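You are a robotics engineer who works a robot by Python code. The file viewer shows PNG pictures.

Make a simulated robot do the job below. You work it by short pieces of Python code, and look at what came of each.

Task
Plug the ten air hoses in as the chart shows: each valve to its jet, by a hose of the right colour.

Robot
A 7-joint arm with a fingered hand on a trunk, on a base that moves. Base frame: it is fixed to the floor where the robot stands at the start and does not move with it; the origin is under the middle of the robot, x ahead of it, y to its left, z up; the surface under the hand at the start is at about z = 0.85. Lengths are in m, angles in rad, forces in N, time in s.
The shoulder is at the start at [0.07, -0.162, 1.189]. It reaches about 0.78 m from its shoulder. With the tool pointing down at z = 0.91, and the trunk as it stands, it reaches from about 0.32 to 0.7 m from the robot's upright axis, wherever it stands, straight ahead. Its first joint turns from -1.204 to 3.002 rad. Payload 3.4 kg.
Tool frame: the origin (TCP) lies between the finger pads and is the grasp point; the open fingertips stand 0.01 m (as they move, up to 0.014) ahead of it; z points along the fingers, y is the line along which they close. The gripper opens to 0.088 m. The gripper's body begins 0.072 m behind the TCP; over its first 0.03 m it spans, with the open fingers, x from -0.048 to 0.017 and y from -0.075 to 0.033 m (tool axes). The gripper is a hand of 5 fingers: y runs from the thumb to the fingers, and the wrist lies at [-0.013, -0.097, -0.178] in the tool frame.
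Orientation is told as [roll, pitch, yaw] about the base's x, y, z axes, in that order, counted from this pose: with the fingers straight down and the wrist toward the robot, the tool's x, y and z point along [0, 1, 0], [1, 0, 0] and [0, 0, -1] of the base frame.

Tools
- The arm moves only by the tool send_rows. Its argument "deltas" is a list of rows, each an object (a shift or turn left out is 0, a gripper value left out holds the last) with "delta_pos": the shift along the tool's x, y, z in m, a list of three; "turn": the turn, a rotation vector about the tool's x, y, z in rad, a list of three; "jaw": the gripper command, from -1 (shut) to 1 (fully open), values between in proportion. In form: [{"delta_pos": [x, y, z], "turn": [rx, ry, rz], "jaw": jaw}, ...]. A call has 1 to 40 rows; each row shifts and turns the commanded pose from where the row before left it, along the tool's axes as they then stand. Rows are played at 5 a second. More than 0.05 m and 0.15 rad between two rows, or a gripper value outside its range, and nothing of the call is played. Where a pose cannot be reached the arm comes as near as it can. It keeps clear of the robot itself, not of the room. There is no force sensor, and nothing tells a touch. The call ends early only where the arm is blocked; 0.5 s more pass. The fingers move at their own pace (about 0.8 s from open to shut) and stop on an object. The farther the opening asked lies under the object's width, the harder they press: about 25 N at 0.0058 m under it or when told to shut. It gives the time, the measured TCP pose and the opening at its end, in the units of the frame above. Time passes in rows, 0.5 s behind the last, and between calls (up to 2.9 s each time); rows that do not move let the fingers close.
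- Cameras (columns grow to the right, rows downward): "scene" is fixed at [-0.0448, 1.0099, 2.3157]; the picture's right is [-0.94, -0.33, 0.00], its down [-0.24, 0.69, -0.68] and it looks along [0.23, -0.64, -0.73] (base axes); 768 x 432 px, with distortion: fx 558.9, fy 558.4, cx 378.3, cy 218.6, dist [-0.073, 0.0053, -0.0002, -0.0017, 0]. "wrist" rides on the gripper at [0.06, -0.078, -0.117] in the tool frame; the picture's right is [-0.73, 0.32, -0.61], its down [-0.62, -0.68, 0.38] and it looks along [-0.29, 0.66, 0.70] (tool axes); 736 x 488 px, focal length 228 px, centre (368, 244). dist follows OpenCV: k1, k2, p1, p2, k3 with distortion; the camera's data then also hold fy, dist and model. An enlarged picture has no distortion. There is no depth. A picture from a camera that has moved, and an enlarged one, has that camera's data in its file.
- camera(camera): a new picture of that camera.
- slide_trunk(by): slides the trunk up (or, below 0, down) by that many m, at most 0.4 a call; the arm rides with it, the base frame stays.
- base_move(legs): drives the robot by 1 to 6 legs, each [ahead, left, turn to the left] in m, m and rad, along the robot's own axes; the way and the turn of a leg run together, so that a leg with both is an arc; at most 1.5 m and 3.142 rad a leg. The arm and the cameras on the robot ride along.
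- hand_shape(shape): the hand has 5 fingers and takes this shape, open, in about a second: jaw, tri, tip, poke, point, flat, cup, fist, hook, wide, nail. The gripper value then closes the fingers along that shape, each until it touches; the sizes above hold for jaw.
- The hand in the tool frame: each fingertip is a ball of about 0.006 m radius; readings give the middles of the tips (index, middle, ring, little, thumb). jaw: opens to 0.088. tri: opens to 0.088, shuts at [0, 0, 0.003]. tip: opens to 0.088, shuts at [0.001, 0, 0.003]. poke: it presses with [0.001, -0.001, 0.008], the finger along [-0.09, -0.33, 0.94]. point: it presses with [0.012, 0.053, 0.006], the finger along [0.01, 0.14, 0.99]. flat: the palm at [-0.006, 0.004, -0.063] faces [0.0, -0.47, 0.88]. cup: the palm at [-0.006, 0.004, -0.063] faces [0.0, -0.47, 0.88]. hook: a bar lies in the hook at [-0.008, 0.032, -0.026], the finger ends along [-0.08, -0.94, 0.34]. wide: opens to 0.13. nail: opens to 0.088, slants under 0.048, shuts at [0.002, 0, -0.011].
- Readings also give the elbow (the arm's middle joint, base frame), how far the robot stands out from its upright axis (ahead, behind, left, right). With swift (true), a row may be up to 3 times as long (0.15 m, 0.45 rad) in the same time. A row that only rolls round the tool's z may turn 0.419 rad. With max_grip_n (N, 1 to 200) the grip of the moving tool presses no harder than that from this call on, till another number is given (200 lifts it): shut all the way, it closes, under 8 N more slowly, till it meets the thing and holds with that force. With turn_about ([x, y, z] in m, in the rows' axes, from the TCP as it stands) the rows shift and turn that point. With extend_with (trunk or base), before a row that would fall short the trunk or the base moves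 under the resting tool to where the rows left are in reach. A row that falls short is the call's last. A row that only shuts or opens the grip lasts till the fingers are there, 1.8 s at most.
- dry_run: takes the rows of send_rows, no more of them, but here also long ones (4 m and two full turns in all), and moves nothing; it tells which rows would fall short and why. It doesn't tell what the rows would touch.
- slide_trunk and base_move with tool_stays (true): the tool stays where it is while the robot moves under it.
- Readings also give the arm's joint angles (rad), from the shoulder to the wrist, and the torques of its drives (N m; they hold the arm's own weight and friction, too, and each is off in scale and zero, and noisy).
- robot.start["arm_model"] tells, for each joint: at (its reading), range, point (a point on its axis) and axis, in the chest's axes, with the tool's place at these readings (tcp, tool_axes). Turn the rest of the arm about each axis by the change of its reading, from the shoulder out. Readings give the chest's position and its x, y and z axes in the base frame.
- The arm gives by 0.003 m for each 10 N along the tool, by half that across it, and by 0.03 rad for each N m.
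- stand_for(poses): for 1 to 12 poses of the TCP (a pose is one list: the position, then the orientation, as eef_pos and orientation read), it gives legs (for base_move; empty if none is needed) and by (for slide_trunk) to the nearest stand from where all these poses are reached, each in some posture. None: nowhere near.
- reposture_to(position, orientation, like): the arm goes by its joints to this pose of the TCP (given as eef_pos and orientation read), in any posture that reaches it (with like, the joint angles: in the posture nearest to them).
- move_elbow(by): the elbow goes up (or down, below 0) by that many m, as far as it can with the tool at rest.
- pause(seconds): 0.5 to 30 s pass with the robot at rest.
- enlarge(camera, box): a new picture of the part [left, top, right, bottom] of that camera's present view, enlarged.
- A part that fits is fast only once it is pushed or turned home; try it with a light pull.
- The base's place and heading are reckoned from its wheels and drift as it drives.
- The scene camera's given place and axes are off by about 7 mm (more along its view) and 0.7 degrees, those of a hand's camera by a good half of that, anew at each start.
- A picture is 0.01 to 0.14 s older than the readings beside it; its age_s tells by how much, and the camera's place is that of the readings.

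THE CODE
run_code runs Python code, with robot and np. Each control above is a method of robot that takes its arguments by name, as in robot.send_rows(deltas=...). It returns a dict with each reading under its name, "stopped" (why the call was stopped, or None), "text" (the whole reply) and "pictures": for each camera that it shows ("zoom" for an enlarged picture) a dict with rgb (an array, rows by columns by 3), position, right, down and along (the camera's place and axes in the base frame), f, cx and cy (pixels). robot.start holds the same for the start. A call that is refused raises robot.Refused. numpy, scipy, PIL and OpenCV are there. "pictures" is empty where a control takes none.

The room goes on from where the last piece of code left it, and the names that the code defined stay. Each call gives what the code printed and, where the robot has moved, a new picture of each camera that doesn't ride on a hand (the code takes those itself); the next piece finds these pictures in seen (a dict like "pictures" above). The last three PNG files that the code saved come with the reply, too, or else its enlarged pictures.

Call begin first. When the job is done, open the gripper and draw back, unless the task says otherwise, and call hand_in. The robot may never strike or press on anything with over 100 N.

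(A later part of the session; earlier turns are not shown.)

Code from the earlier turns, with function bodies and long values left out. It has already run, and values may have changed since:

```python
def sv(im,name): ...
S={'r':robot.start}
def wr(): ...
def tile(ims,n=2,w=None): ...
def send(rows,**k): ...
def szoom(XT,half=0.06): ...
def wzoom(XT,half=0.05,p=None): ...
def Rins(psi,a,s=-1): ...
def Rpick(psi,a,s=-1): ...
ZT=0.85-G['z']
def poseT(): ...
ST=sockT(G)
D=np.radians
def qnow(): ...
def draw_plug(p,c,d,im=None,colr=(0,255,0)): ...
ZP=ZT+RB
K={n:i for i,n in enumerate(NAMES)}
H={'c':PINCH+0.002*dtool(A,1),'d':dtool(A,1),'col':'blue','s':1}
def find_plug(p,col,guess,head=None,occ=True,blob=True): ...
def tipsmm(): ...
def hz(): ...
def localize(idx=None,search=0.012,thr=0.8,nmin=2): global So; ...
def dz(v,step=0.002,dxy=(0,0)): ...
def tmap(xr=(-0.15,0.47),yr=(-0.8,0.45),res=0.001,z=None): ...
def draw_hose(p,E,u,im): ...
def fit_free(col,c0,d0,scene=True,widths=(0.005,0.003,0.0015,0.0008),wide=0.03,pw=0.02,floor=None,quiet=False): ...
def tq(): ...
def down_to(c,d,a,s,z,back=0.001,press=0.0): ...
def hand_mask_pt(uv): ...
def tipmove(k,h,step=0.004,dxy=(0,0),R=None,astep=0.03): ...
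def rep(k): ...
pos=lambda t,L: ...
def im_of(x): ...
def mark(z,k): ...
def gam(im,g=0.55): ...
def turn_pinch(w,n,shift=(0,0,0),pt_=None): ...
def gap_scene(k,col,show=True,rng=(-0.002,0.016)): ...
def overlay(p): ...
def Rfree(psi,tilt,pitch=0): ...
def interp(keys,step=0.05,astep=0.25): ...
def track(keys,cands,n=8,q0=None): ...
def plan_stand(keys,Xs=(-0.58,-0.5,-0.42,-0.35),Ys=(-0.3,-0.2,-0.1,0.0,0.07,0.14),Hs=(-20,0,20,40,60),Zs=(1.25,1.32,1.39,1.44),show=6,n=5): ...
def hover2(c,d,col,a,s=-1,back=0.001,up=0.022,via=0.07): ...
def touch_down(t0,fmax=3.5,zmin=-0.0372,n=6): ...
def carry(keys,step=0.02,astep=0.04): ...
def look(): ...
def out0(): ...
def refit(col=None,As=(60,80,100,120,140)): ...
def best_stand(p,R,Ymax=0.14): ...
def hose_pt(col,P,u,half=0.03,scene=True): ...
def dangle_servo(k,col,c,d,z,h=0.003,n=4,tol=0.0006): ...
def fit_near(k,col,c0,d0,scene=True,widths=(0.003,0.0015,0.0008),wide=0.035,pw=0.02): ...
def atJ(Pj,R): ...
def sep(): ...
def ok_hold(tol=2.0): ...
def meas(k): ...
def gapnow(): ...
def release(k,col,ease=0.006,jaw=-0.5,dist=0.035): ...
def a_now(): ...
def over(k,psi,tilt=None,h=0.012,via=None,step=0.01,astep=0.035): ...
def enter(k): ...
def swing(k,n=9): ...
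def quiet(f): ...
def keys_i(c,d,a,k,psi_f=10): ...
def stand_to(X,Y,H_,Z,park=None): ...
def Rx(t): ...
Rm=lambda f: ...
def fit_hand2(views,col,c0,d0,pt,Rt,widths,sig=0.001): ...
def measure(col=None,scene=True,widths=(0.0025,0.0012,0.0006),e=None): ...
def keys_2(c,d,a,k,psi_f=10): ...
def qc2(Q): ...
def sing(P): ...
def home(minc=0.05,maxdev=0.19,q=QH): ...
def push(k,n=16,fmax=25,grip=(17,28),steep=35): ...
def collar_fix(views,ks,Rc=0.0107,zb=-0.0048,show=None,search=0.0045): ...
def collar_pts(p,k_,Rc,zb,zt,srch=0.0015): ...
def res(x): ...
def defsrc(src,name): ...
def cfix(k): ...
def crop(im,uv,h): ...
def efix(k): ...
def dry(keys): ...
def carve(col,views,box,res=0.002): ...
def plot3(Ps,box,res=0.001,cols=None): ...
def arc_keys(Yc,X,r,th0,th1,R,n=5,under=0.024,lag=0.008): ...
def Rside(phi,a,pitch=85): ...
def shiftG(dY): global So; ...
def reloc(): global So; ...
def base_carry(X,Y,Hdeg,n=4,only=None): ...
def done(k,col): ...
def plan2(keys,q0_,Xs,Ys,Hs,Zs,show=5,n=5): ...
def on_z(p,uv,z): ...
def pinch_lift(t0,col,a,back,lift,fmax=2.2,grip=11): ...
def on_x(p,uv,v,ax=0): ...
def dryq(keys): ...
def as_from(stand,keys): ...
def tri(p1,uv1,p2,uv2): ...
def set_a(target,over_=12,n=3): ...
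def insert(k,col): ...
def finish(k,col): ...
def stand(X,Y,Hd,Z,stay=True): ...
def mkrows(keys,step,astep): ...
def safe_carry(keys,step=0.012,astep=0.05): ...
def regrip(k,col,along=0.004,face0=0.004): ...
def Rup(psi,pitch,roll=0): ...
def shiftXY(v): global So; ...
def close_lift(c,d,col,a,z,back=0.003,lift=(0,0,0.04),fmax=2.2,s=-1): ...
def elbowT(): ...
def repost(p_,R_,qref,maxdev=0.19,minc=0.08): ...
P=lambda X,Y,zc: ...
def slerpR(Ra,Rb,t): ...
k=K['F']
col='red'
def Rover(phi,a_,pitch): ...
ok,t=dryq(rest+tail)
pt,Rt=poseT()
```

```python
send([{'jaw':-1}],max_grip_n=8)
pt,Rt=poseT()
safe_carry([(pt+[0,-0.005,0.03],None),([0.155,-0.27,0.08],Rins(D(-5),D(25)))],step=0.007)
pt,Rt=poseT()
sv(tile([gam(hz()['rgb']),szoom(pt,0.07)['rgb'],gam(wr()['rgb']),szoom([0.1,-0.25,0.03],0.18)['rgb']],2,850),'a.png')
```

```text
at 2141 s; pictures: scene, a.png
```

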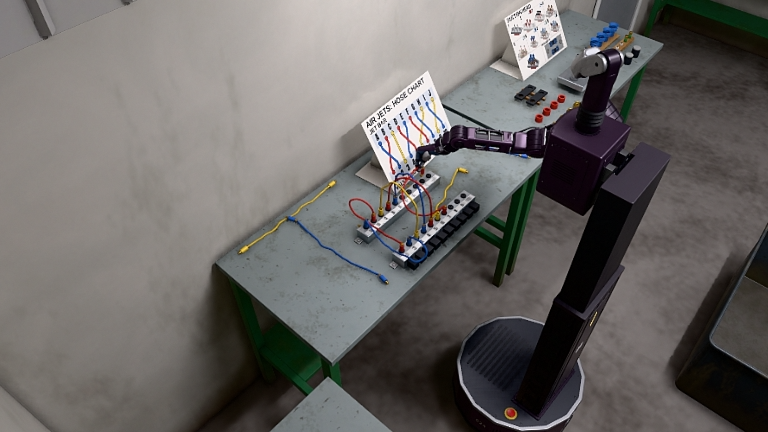

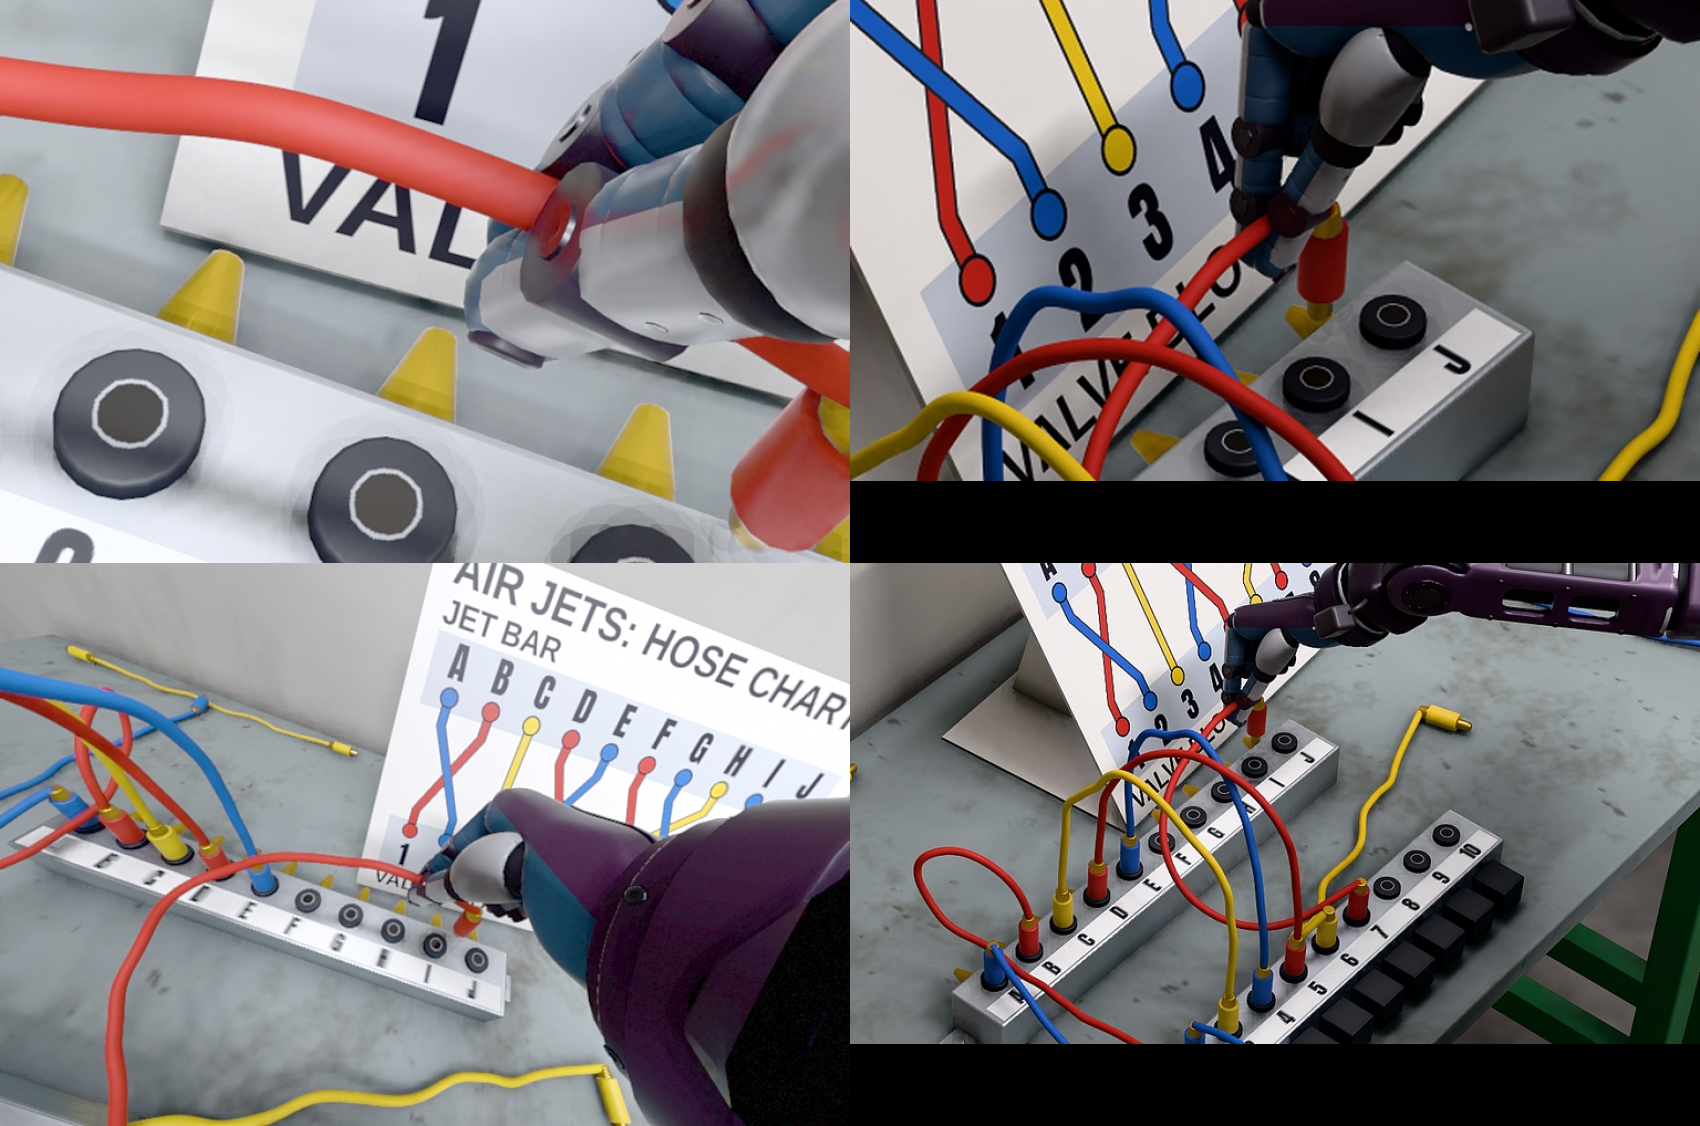

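```python
safe_carry([([0.155,-0.36,0.085],Rins(D(0),D(20))),([0.16,-0.465,0.06],Rins(D(10),D(10)))],step=0.008)
robot.pause(seconds=1)
pt,Rt=poseT()
c0=pt+Rt@np.array([-0.05,0.0,-0.005])+[0,0,-0.025]
z1=wzoom(c0,0.07); z2=szoom(c0,0.07)
sv(tile([gam(z1['rgb']),z2['rgb'],gam(wr()['rgb']),szoom([0.1,-0.38,0.0],0.2)['rgb']],2,850),'a.png')
```

```text
at 2148 s; pictures: scene, a.png
```

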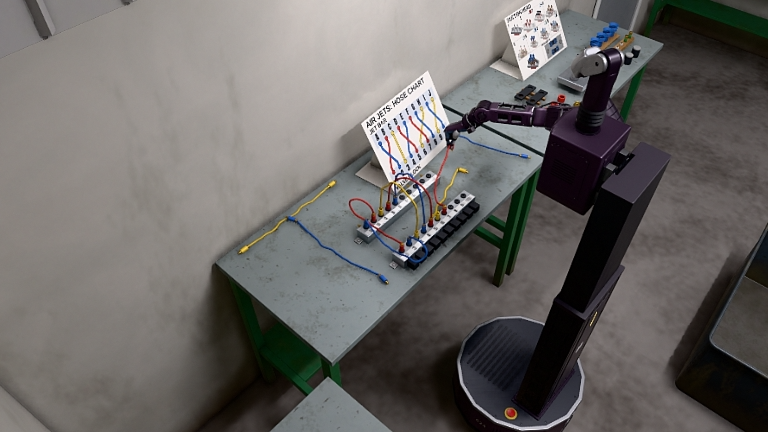

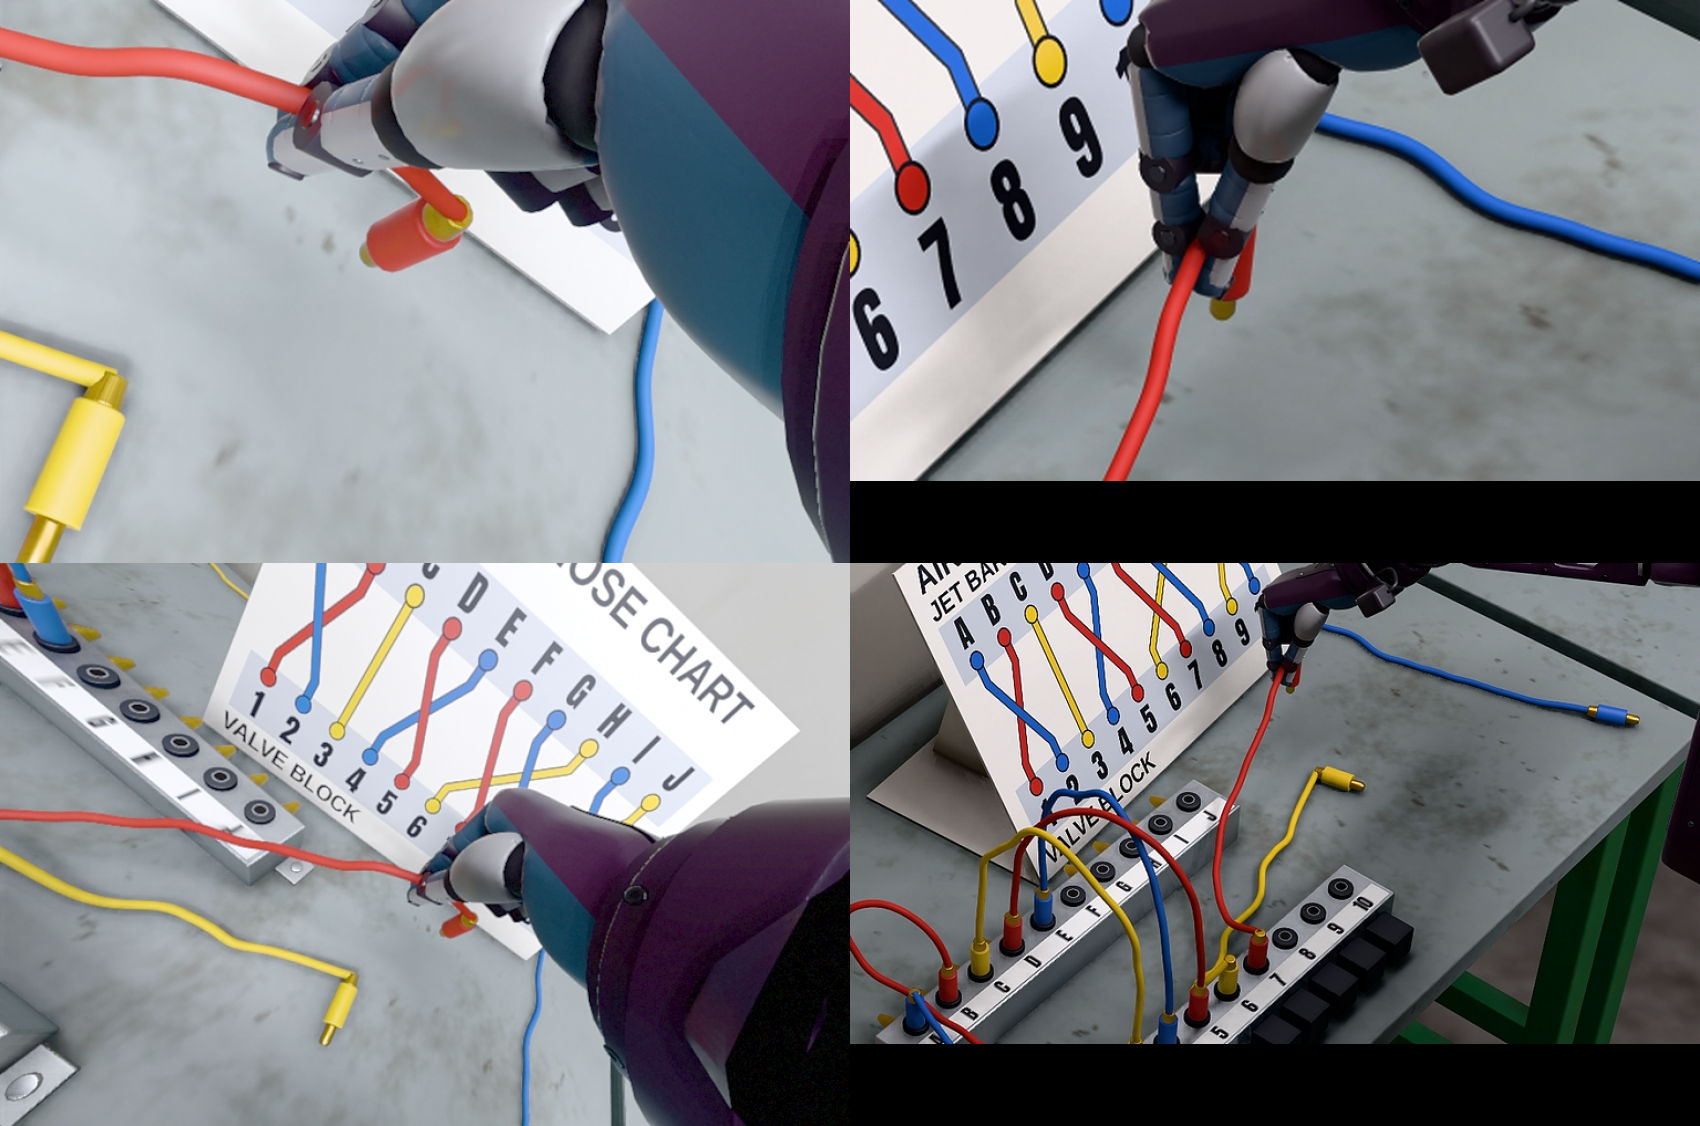

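```python
c,d,z,ims=fit_free('red',np.array([0.17,-0.507,0.03]),[0,0,-1],widths=(0.01,0.006,0.003,0.0015),wide=0.045)
nose=c+0.025*d; print(nose.round(4))
pt,Rt=poseT()
if S['fit']<0.6 and d[2]<-0.95:
    off=np.array([0.18,-0.515,ZT])-nose
    p1=pt+off+[0,0,0.001]
    u=np.array([-np.cos(D(-25)),-np.sin(D(-25)),0])
    kk=[(p1+[0,0,0.01],None),(p1,None)]+[(p1+u*0.045*np.sin(t)+[0,0,-0.045*(1-np.cos(t))-0.002],None) for t in D(np.array([20,40,60,75]))]
    print([x[0].round(3) for x in kk])
    if kk[-1][0][2]>-0.033: safe_carry(kk,step=0.006)
z1=wzoom([0.16,-0.51,ZP],0.07); z2=szoom([0.16,-0.51,ZP],0.09)
sv(tile(ims+[gam(z1['rgb']),z2['rgb']],2,850),'a.png')
```

```text
free plug [ 0.179  -0.5097  0.0233] [ 0.063 -0.032 -0.998] fit 0.27 low 43.6
[ 0.1806 -0.5105 -0.0016]
[array([ 0.158, -0.471,  0.025]), array([ 0.158, -0.471,  0.015]), array([ 0.144, -0.464,  0.011]), array([ 0.132, -0.459,  0.003]), array([ 0.123, -0.455, -0.009]), array([ 0.119, -0.453, -0.02 ])]
at 2152 s; pictures: scene, a.png
```

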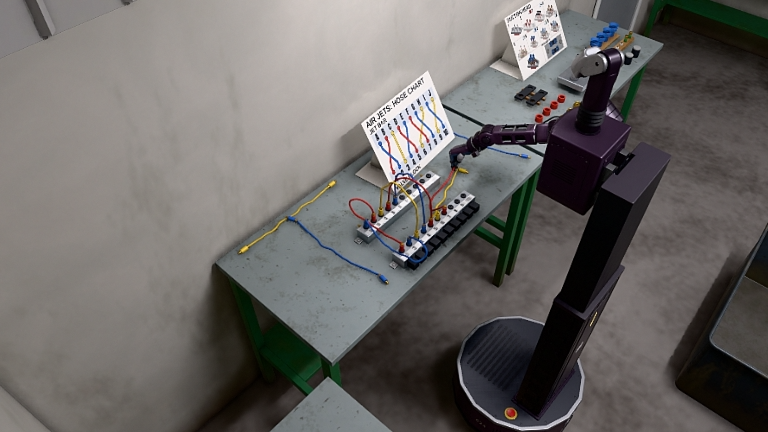

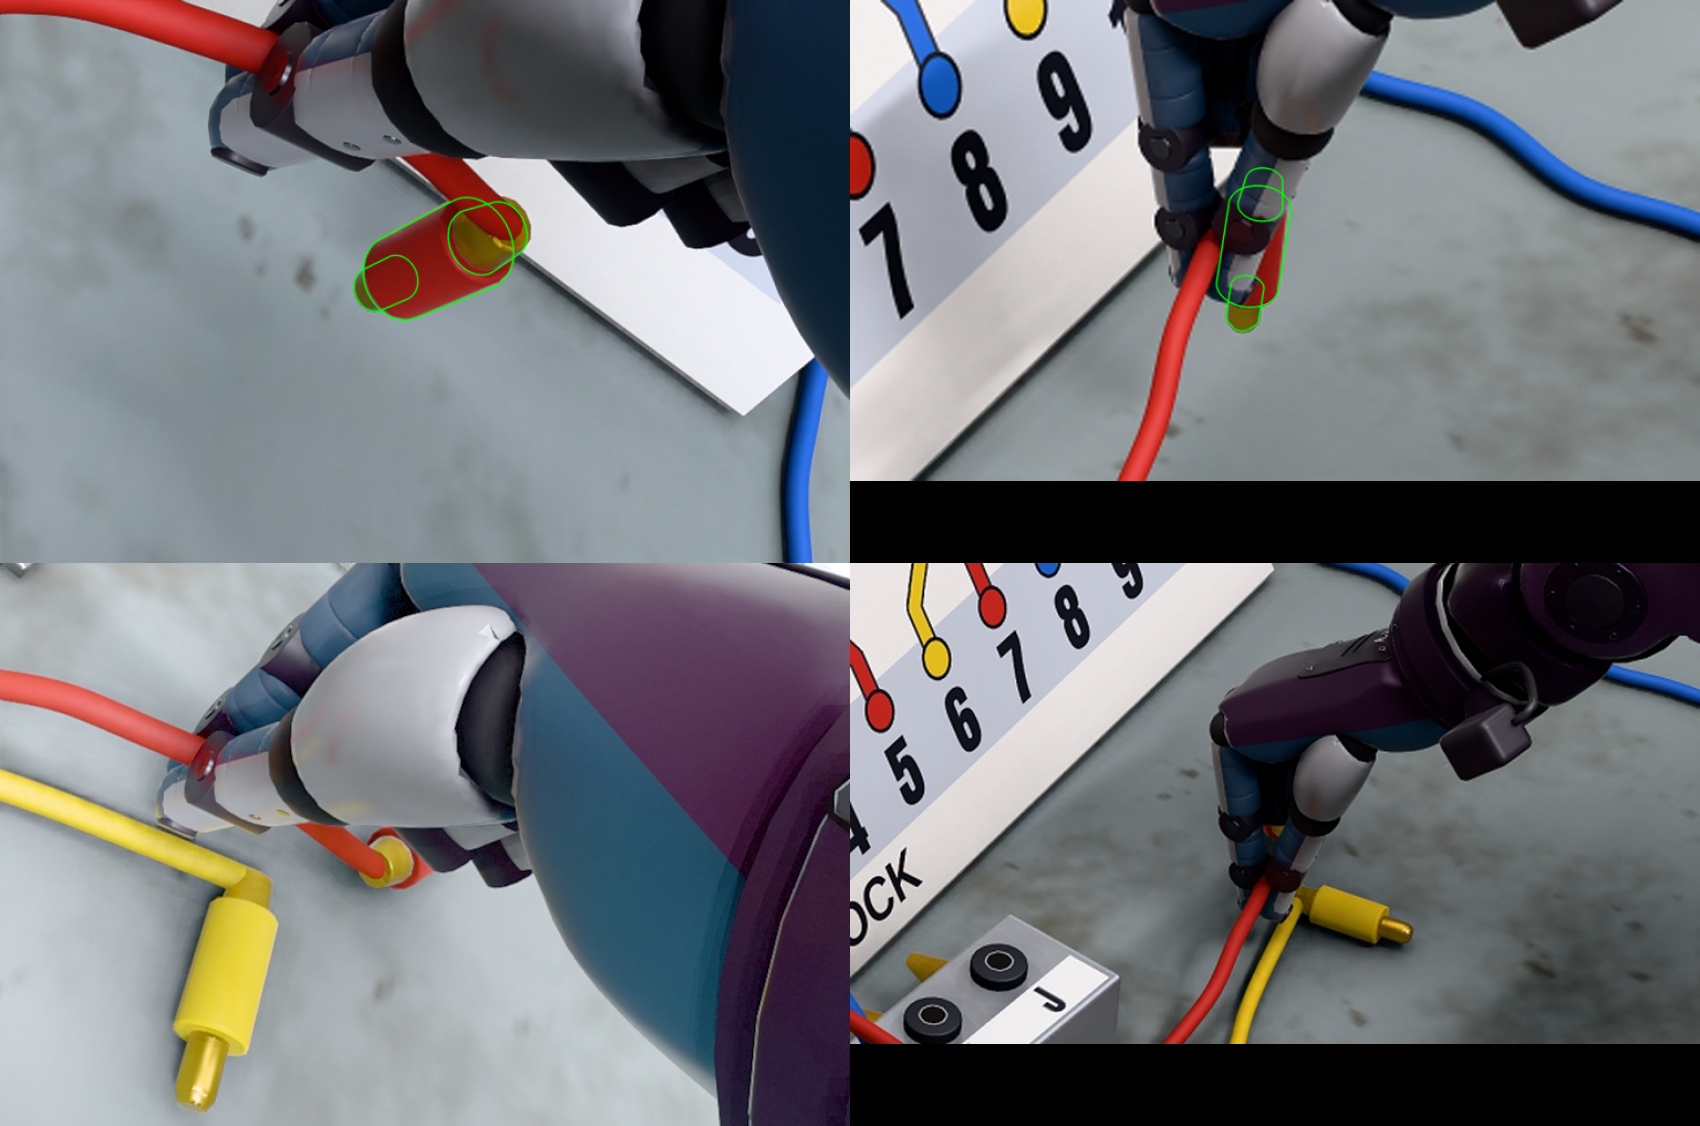

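```python
dz(-0.006,step=0.003)
send([{'jaw':-0.8},{'jaw':-0.55},{}],max_grip_n=11)
pt,Rt=poseT()
safe_carry([(pt+[0,0,0.03],None),([0.13,-0.49,0.06],Rpick(D(35),D(65)))],step=0.012,astep=0.08)
z=wzoom([0.15,-0.50,ZP],0.07)
sv(tile([gam(z['rgb']),tmap(xr=(-0.1,0.3),yr=(-0.75,-0.1))],2,850),'a.png')
```

```text
at 2158 s; pictures: scene, a.png
```

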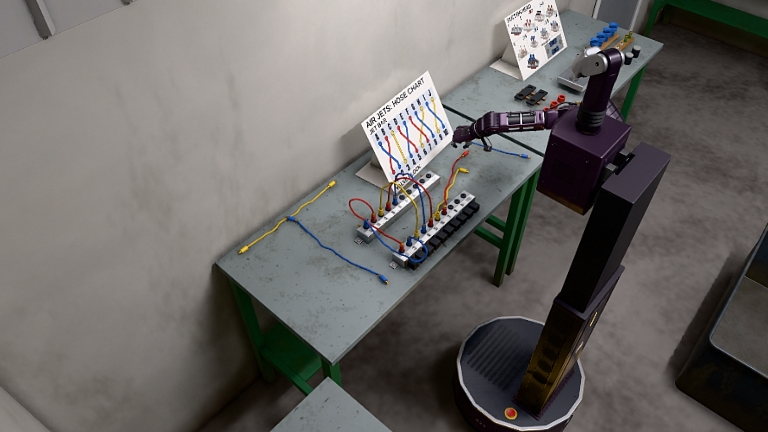

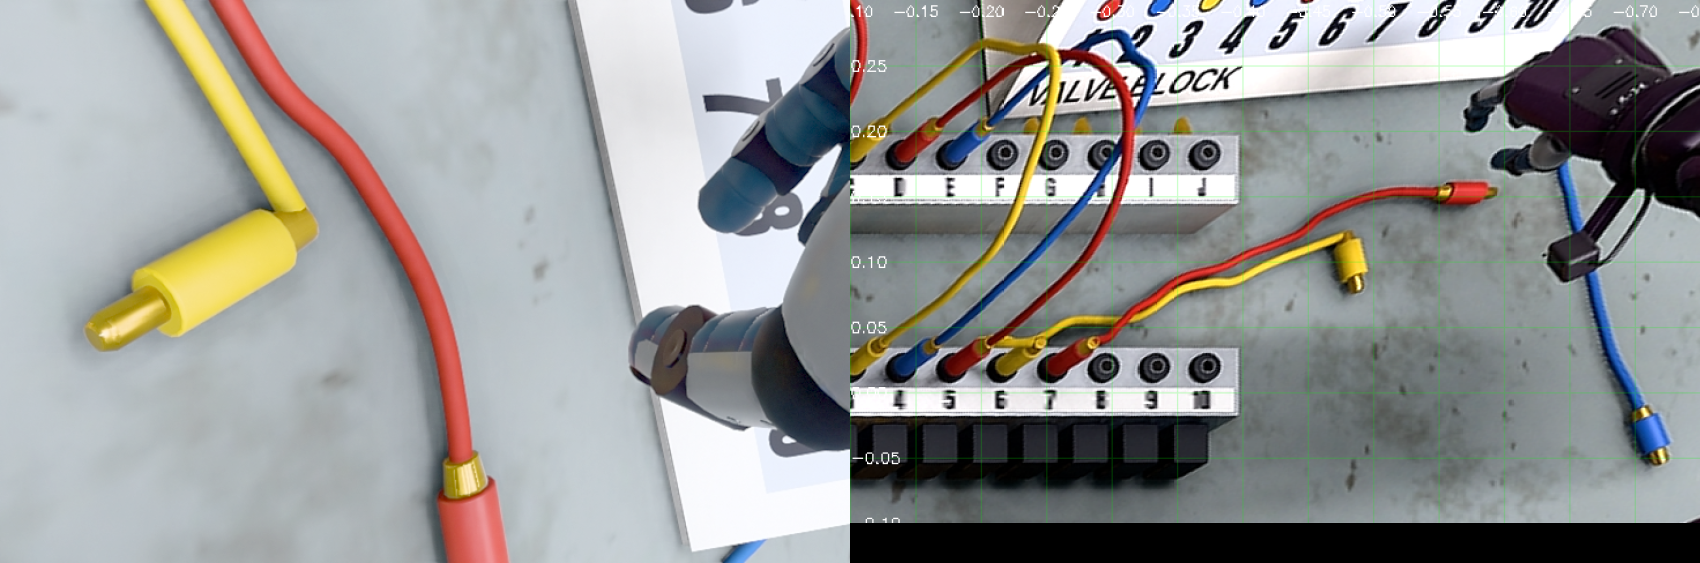

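```python
z=wzoom([0.15,-0.565,ZP],0.05)
c,d,e=find_plug(z,'red',np.array([0.152,-0.567,ZP]),D(-90)); print(c.round(4),d.round(3),e)
a=D(56); col='red'
c,d,z=hover2(c,d,col,a,s=-1,back=0.001,via=0.05)
im0=draw_plug(z,c,d)
close_lift(c,d,col,a,z,back=0.001,lift=(-0.003,0.008,0.03))
send([{'jaw':-1}],max_grip_n=14)
pt,Rt=poseT(); psi=np.degrees(np.arctan2(d[1],d[0]))+90
safe_carry([(pt+[-0.003,0.015,0.02],Rins(D(psi),D(8)))],step=0.008,astep=0.05)
look(); print(out0(),qnow().round(2))
sv(tile([im0,H['ims'][0],szoom(poseT()[0]+[0,0.06,0],0.12)['rgb']],3,650),'a.png')
```

```text
[ 0.1517 -0.5674 -0.0381] [ 0.007 -1.     0.   ] 0.20755716234836813
plug [ 0.1512 -0.5678 -0.0381] [ 0.008 -1.     0.   ] 0.2 q [ 0.62  0.4  -0.85  0.9  -0.15 -0.87  0.6 ]
 z -0.0312 fz 0.3
 z -0.0306 fz 0.3
 z -0.0339 fz 0.8
 z -0.0350 fz 0.5
 z -0.0359 fz 3.8
[[0.1, 10.9, 2.1], [-7.1, -2.6, -42.1], [-0.6, -10.1, 1.7]]
plug [ 0.1484 -0.5644 -0.0087] [-0.02 -1.    0.04] err 0.17 | tool [-0.3 -0.1  3.3] [-0.85 -0.03  0.52] a 58 out 0.4 along 0.9 sh [0. 0. 0.] 
(np.float64(0.4), np.float64(1.0))
plug [ 0.1457 -0.5447  0.0101] [-0.06 -0.85 -0.53] err 0.18 | tool [-0.2 -0.2  3.1] [-0.91 -0.07  0.41] a 66 out 0.4 along 0.7 sh [0. 0. 0.] 
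(np.float64(0.6), np.float64(1.0)) [ 0.59  0.64 -0.7   1.03  0.91 -0.67  0.15]
at 2171 s; pictures: scene, a.png
```

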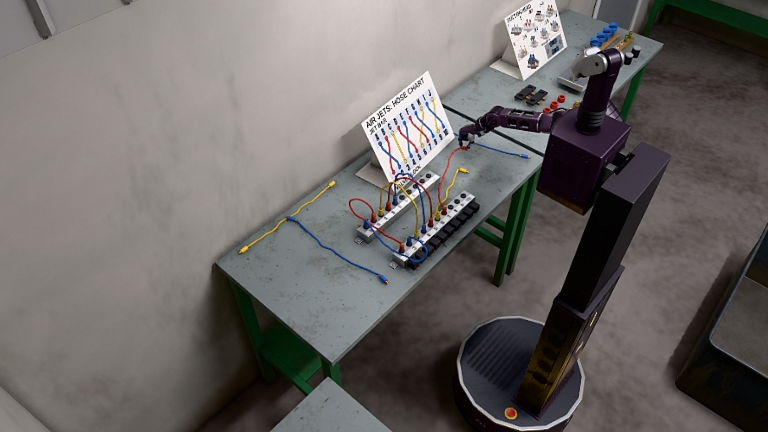

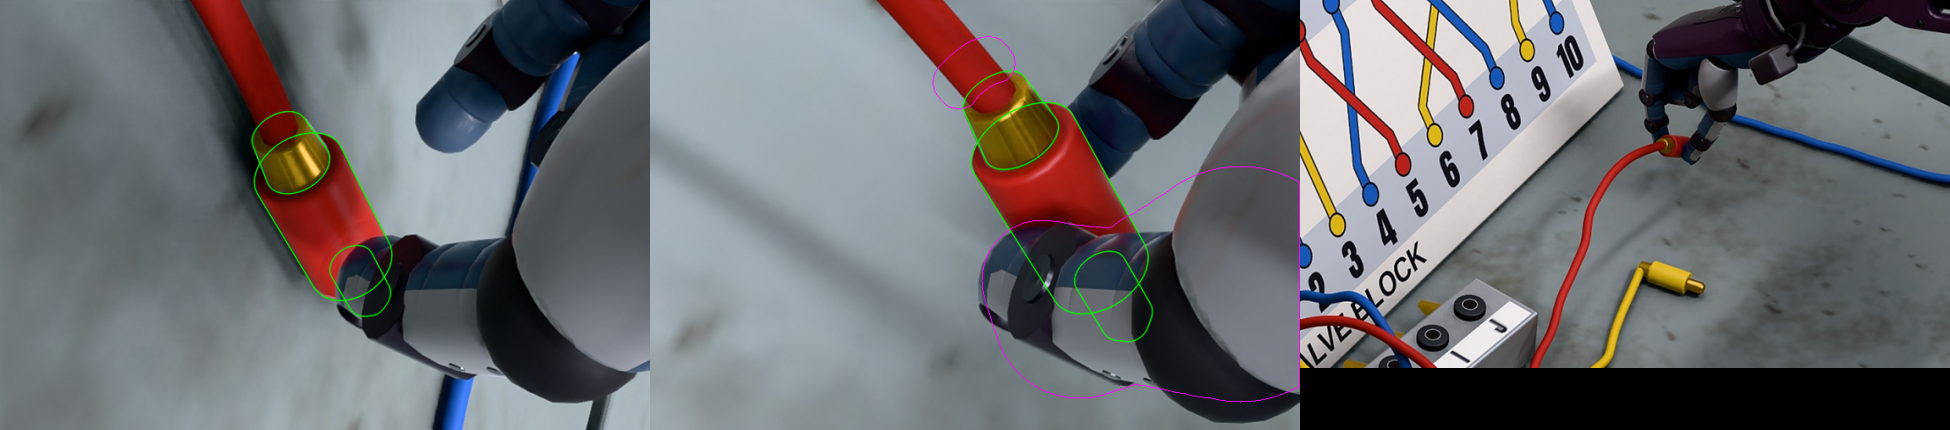

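```python
pt,Rt=poseT(); R1=Rup(-22,88,0)
kk=[([0.15,-0.55,0.05],Rpick(D(0),D(80))),([0.155,-0.54,0.12],slerpR(Rpick(D(0),D(80)),R1,0.55)),([0.16,-0.52,0.19],R1)]
V7=ST[K['7']]+[0,0,0.034]
def archkey(V,az,ch,el,pitch,a_):
    u=np.array([np.cos(D(az)),np.sin(D(az)),0]); col_=V+ch*(np.cos(D(el))*u+[0,0,np.sin(D(el))])
    d_=np.sin(D(pitch))*u+[0,0,-np.cos(D(pitch))]
    return (col_+0.021*d_,Rover(az,a_,pitch))
kA=[archkey(V7,*x,48) for x in ((-50,0.345,42,95),(-35,0.33,50,95),(-22,0.30,46,83),(-14,0.265,37,62),(-6,0.225,28,42),(3,0.19,18,22),(10,0.17,10,6))]
for x in kA: print(x[0].round(3))
ok,t=dryq(kk); print(ok,t); print(dryq(kk+kA+[(ST[k]+[0,0,0.01],Rins(D(10),D(33)))]))
if ok: safe_carry(kk,step=0.008,astep=0.05)
refit(As=(a_now()+np.array([-30,-15,0,15]))); print(qnow().round(2),'chord %.3f'%np.linalg.norm(H['cw']-0.021*H['dw']-V7))
sv(tile([H['ims'][0],szoom([0.08,-0.37,0.1],0.24)['rgb']],2,850),'a.png')
```

```text
[ 0.178 -0.439  0.267]
[ 0.191 -0.36   0.289]
[ 0.213 -0.312  0.247]
[ 0.223 -0.282  0.184]
[ 0.212 -0.249  0.124]
[ 0.188 -0.217  0.073]
[ 0.167 -0.197  0.043]
True every row is in reach
(True, 'every row is in reach')
plug [ 0.1631 -0.5222  0.1881] [-0.02 -1.   -0.06] err 0.31 | tool [-0.3  0.3  4. ] [-0.93 -0.05  0.36] a 69 out 1.2 along 1.1 sh [0. 0. 0.] 
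(np.float64(0.9), np.float64(0.8))
[ 0.29  0.34 -0.48  1.14 -2.1  -1.09  2.42] chord 0.356
at 2180 s; pictures: scene, a.png
```

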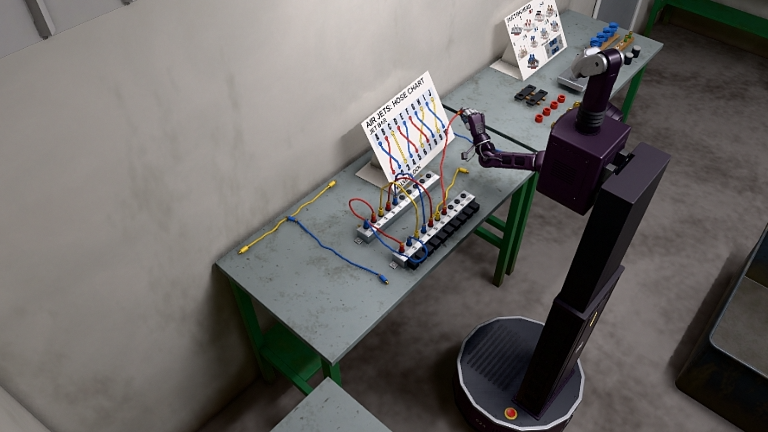

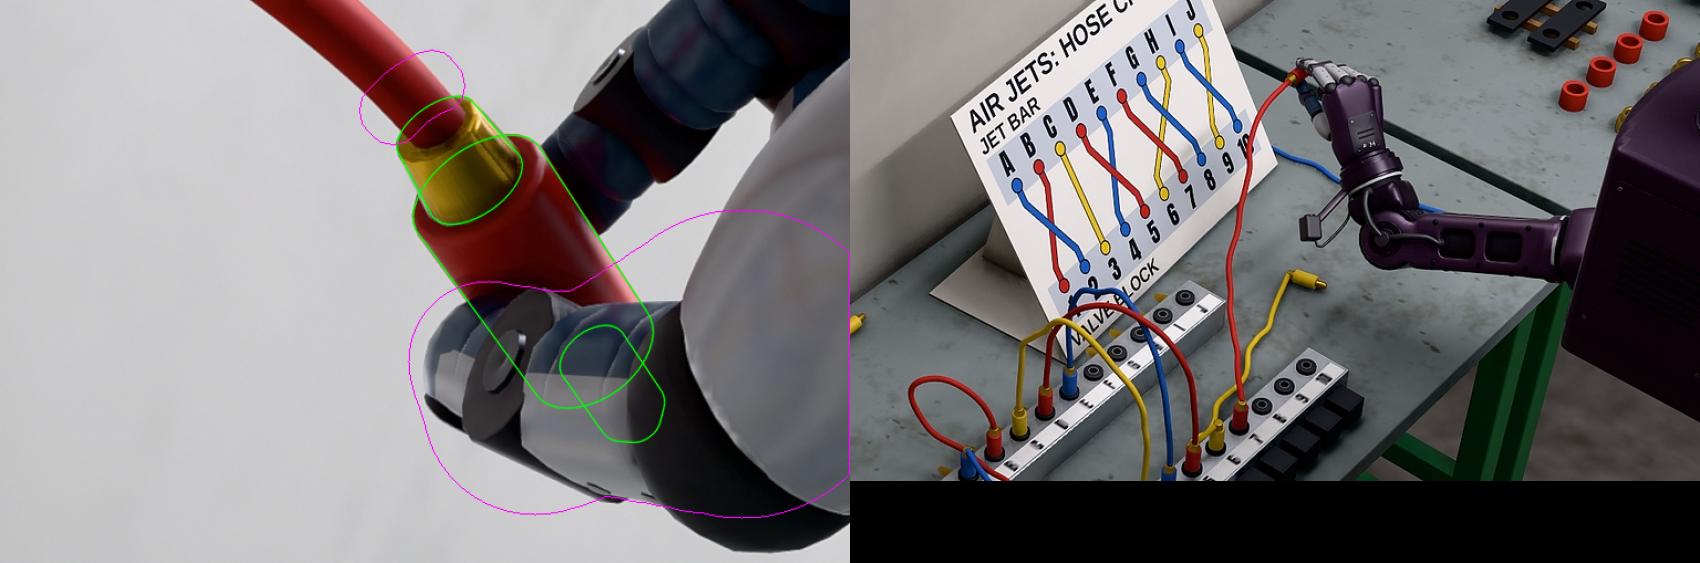

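```python
for ps in (-32,-38,-44,-50):
    safe_carry([([0.16,-0.526,0.19],Rup(ps,88,0))],step=0.006,astep=0.04)
    refit(As=(a_now()+np.array([-20,-10,0])))
    if a_now()<53: break
print(qnow().round(2),'chord %.3f'%np.linalg.norm(H['cw']-0.021*H['dw']-V7))
sv(tile([H['ims'][0],szoom([0.08,-0.37,0.1],0.24)['rgb']],2,850),'a.png')
```

```text
plug [ 0.1639 -0.5292  0.1892] [-0.1  -0.99 -0.06] err 0.33 | tool [-0.4  0.3  4.4] [-0.89 -0.05  0.44] a 64 out 1.4 along 1.4 sh [0. 0. 0.] 
(np.float64(1.1), np.float64(1.1))
plug [ 0.1638 -0.5283  0.1894] [-0.09 -1.   -0.03] err 0.28 | tool [-1.   0.5  4.7] [-0.84 -0.01  0.54] a 57 out 1.2 along 2.3 sh [0. 0. 0.] 
(np.float64(0.8), np.float64(1.6))
plug [ 0.1645 -0.5315  0.1883] [-0.09 -1.   -0.04] err 0.26 | tool [-1.   0.2  4.5] [-0.78 -0.02  0.63] a 51 out 0.8 along 2.3 sh [0. 0. 0.] 
(np.float64(0.6), np.float64(1.9))
[ 0.4   0.13 -0.37  0.94 -2.08 -1.29  2.16] chord 0.364
at 2192 s; pictures: scene, a.png
```

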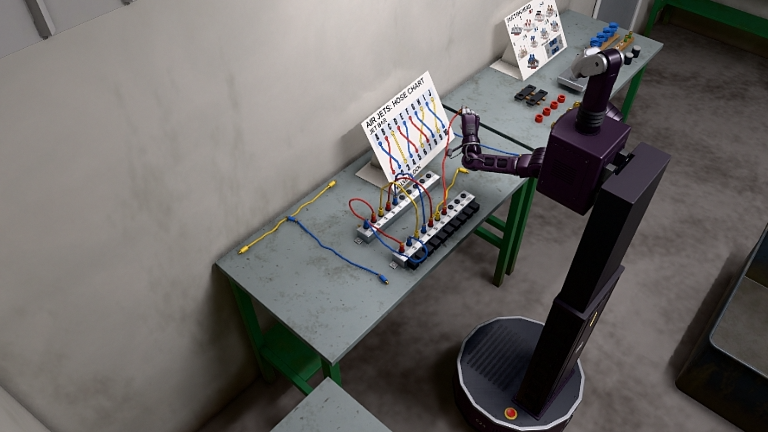

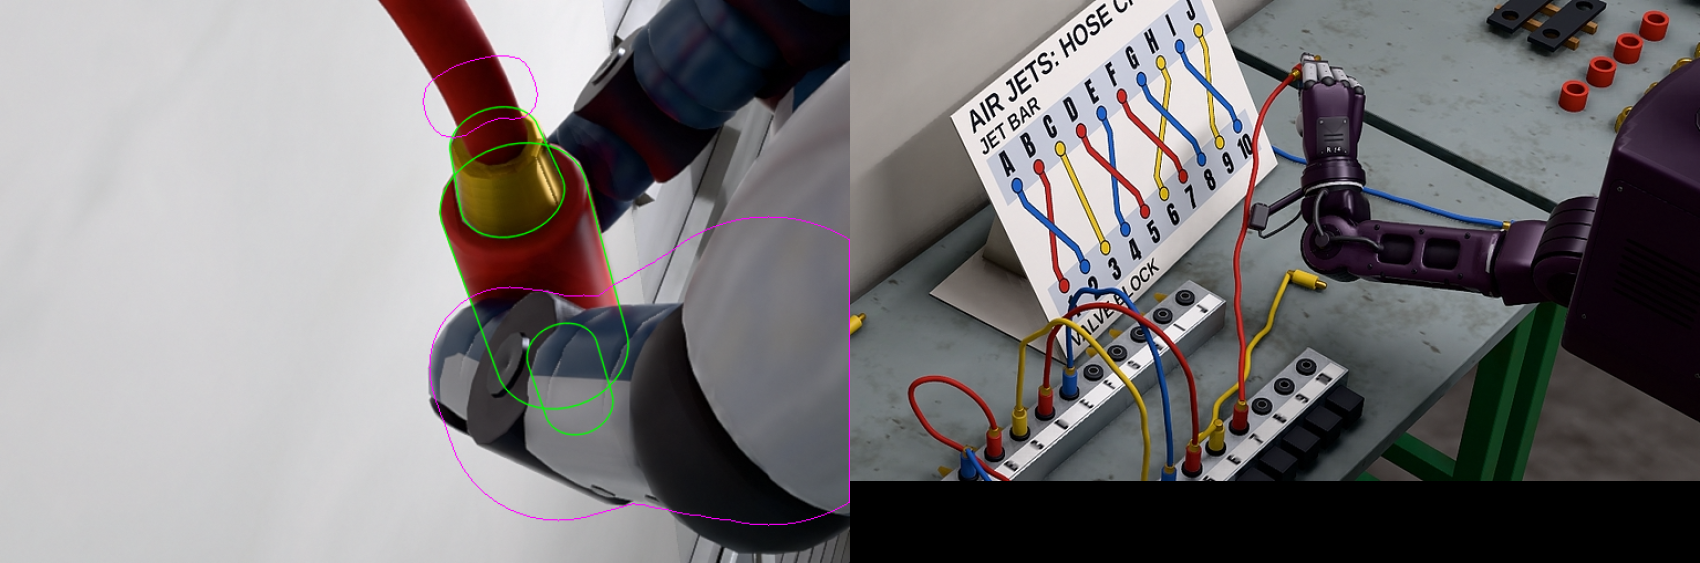

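```python
kA=[archkey(V7,*x,50) for x in ((-50,0.35,42,98),(-35,0.335,52,100),(-22,0.305,48,88),(-14,0.265,39,66),(-6,0.225,29,45),(3,0.19,19,24),(10,0.17,10,6))]
ok,t=dryq(kA); print(ok,t)
if ok: safe_carry(kA[:3],step=0.008,astep=0.05)
refit(As=(a_now()+np.array([-15,0,15]))); print(qnow().round(2),'chord %.3f'%np.linalg.norm(H['cw']-0.021*H['dw']-V7))
sv(tile([H['ims'][0],szoom([0.1,-0.27,0.15],0.24)['rgb'],gam(wr()['rgb'])],2,850),'a.png')
```

```text
False would fall short: row 9, 10, 11, 12, 13, 14, 15 (row 9: joint 7 at its end (1 is at the shoulder); short by 0.039 m and 0.209 rad; another posture of 
plug [ 0.1645 -0.5312  0.1879] [ 0.03 -1.   -0.06] err 0.27 | tool [-0.8 -0.3  4.3] [-0.7  -0.03  0.72] a 44 out 0.5 along 2.1 sh [0. 0. 0.] 
(np.float64(0.6), np.float64(2.5))
[ 0.4   0.13 -0.37  0.94 -2.08 -1.29  2.16] chord 0.363
at 2198 s; pictures: scene, a.png
```

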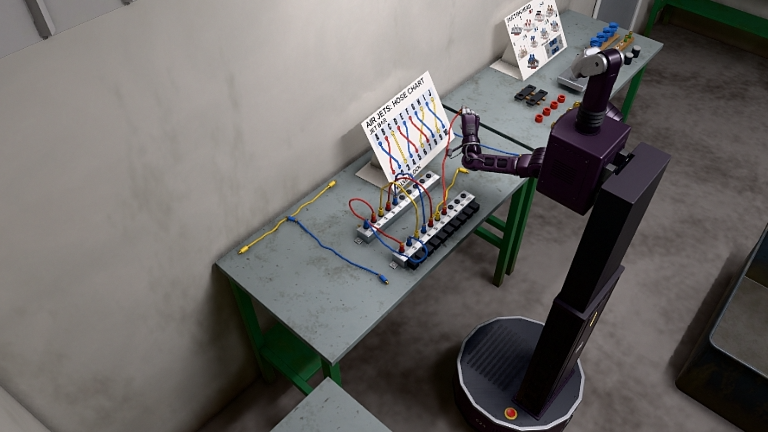

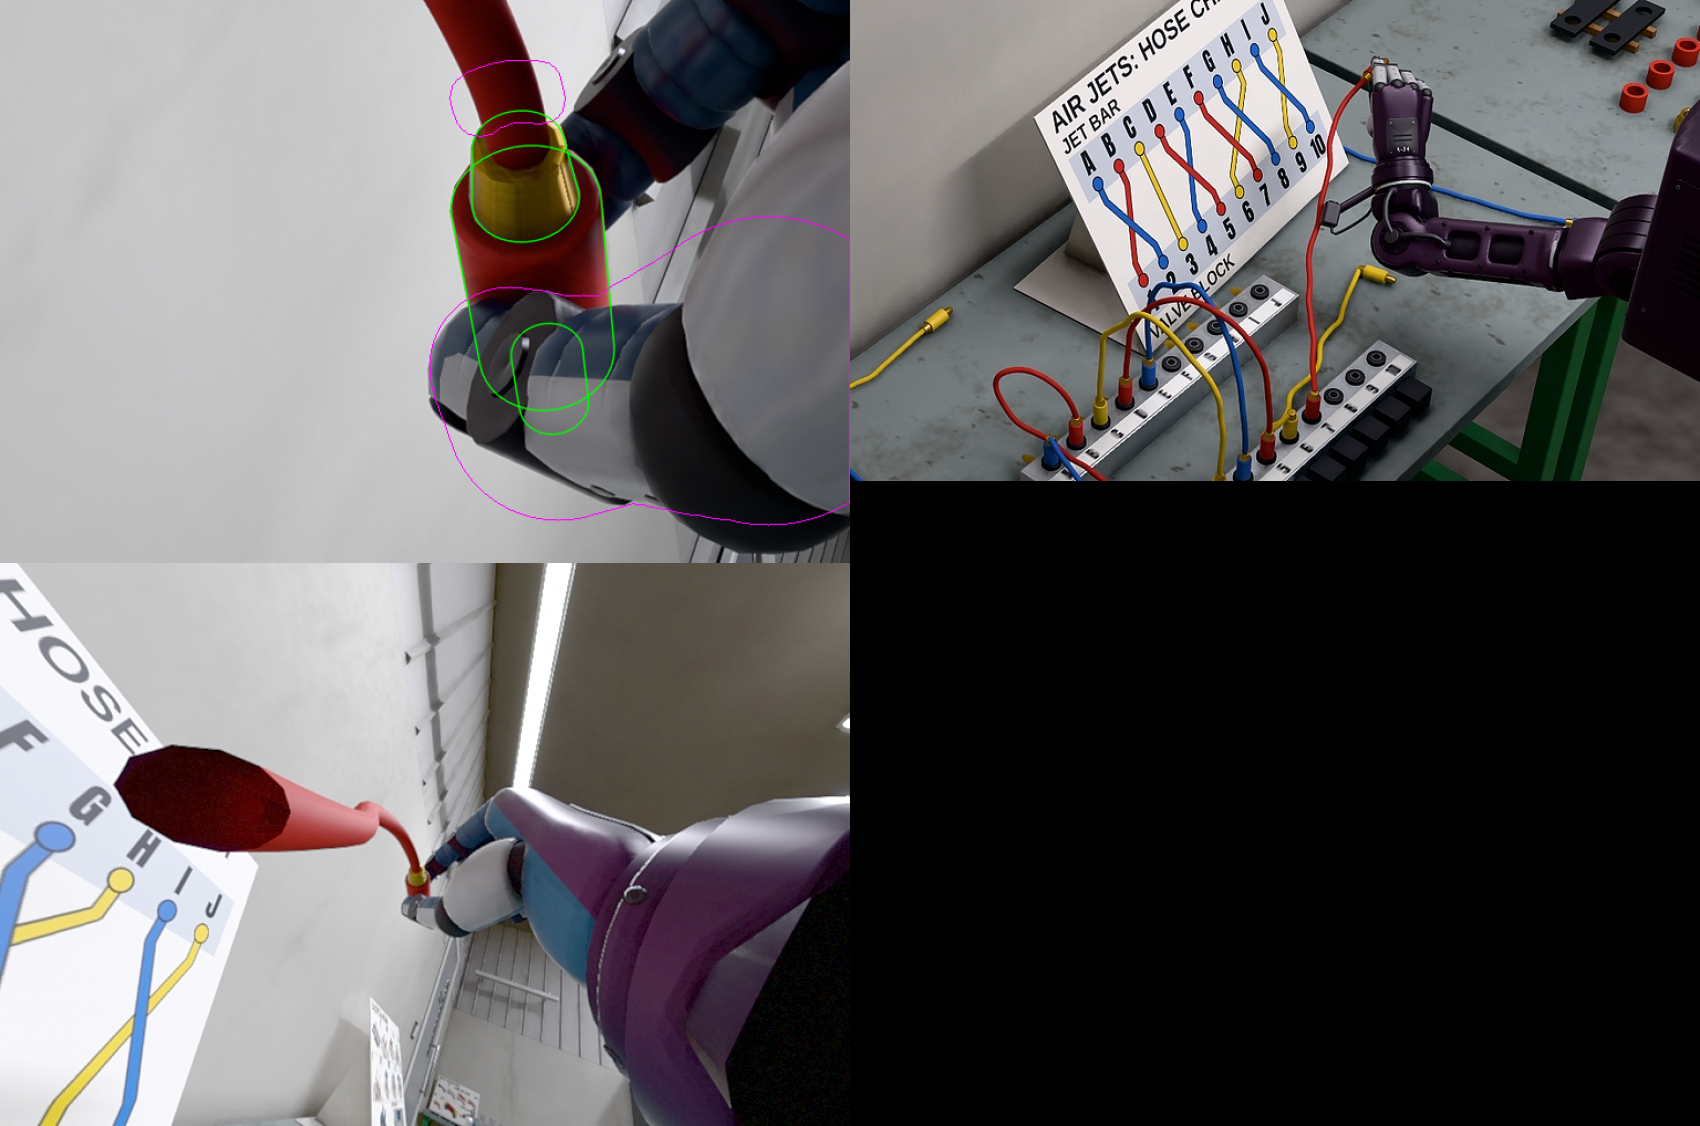

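```python
safe_carry([([0.16,-0.505,0.205],Rup(-18,88,0))],step=0.008,astep=0.06)
print(qnow().round(2))
var=[((-50,0.35,42,95),(-35,0.335,50,95),(-22,0.305,47,85),(-14,0.265,39,64),(-6,0.225,29,44),(3,0.19,19,23),(10,0.17,10,6)),
     ((-50,0.35,42,92),(-40,0.33,48,90),(-32,0.30,46,80),(-24,0.265,38,62),(-14,0.225,29,43),(-2,0.19,19,23),(8,0.17,10,6)),
     ((-55,0.35,42,92),(-50,0.33,48,90),(-45,0.30,46,80),(-36,0.265,38,62),(-22,0.225,29,43),(-6,0.19,19,23),(8,0.17,10,6))]
for v in var:
    kA=[archkey(V7,*x,44) for x in v]
    ok,t=dryq(kA+[(ST[k]+[0,0,0.01],Rins(D(8),D(33)))]); print(ok,t)
    if ok: break
if ok: safe_carry(kA[:3],step=0.008,astep=0.05)
refit(As=(a_now()+np.array([-15,0,15]))); print(qnow().round(2),'chord %.3f'%np.linalg.norm(H['cw']-0.021*H['dw']-V7))
sv(tile([H['ims'][0],szoom([0.1,-0.27,0.15],0.24)['rgb'],gam(wr()['rgb'])],2,850),'a.png')
```

```text
[ 0.27  0.36 -0.49  1.23 -2.1  -1.02  2.42]
False would fall short: row 9, 10, 11 (row 9: joint 7 at its end (1 is at the shoulder); short by 0.034 m and 0.175 rad; another posture of the arm reaches 
True every row is in reach
plug [ 0.1995 -0.3483  0.2446] [ 0.69 -0.7  -0.19] err 0.29 | tool [-1.   0.7  4.1] [-0.84 -0.02  0.54] a 57 out 0.7 along 1.9 sh [0. 0. 0.] 
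(np.float64(0.1), np.float64(1.0))
[ 0.42  0.33 -0.69  1.36 -2.06 -0.69  2.62] chord 0.303
at 2210 s; pictures: scene, a.png
```

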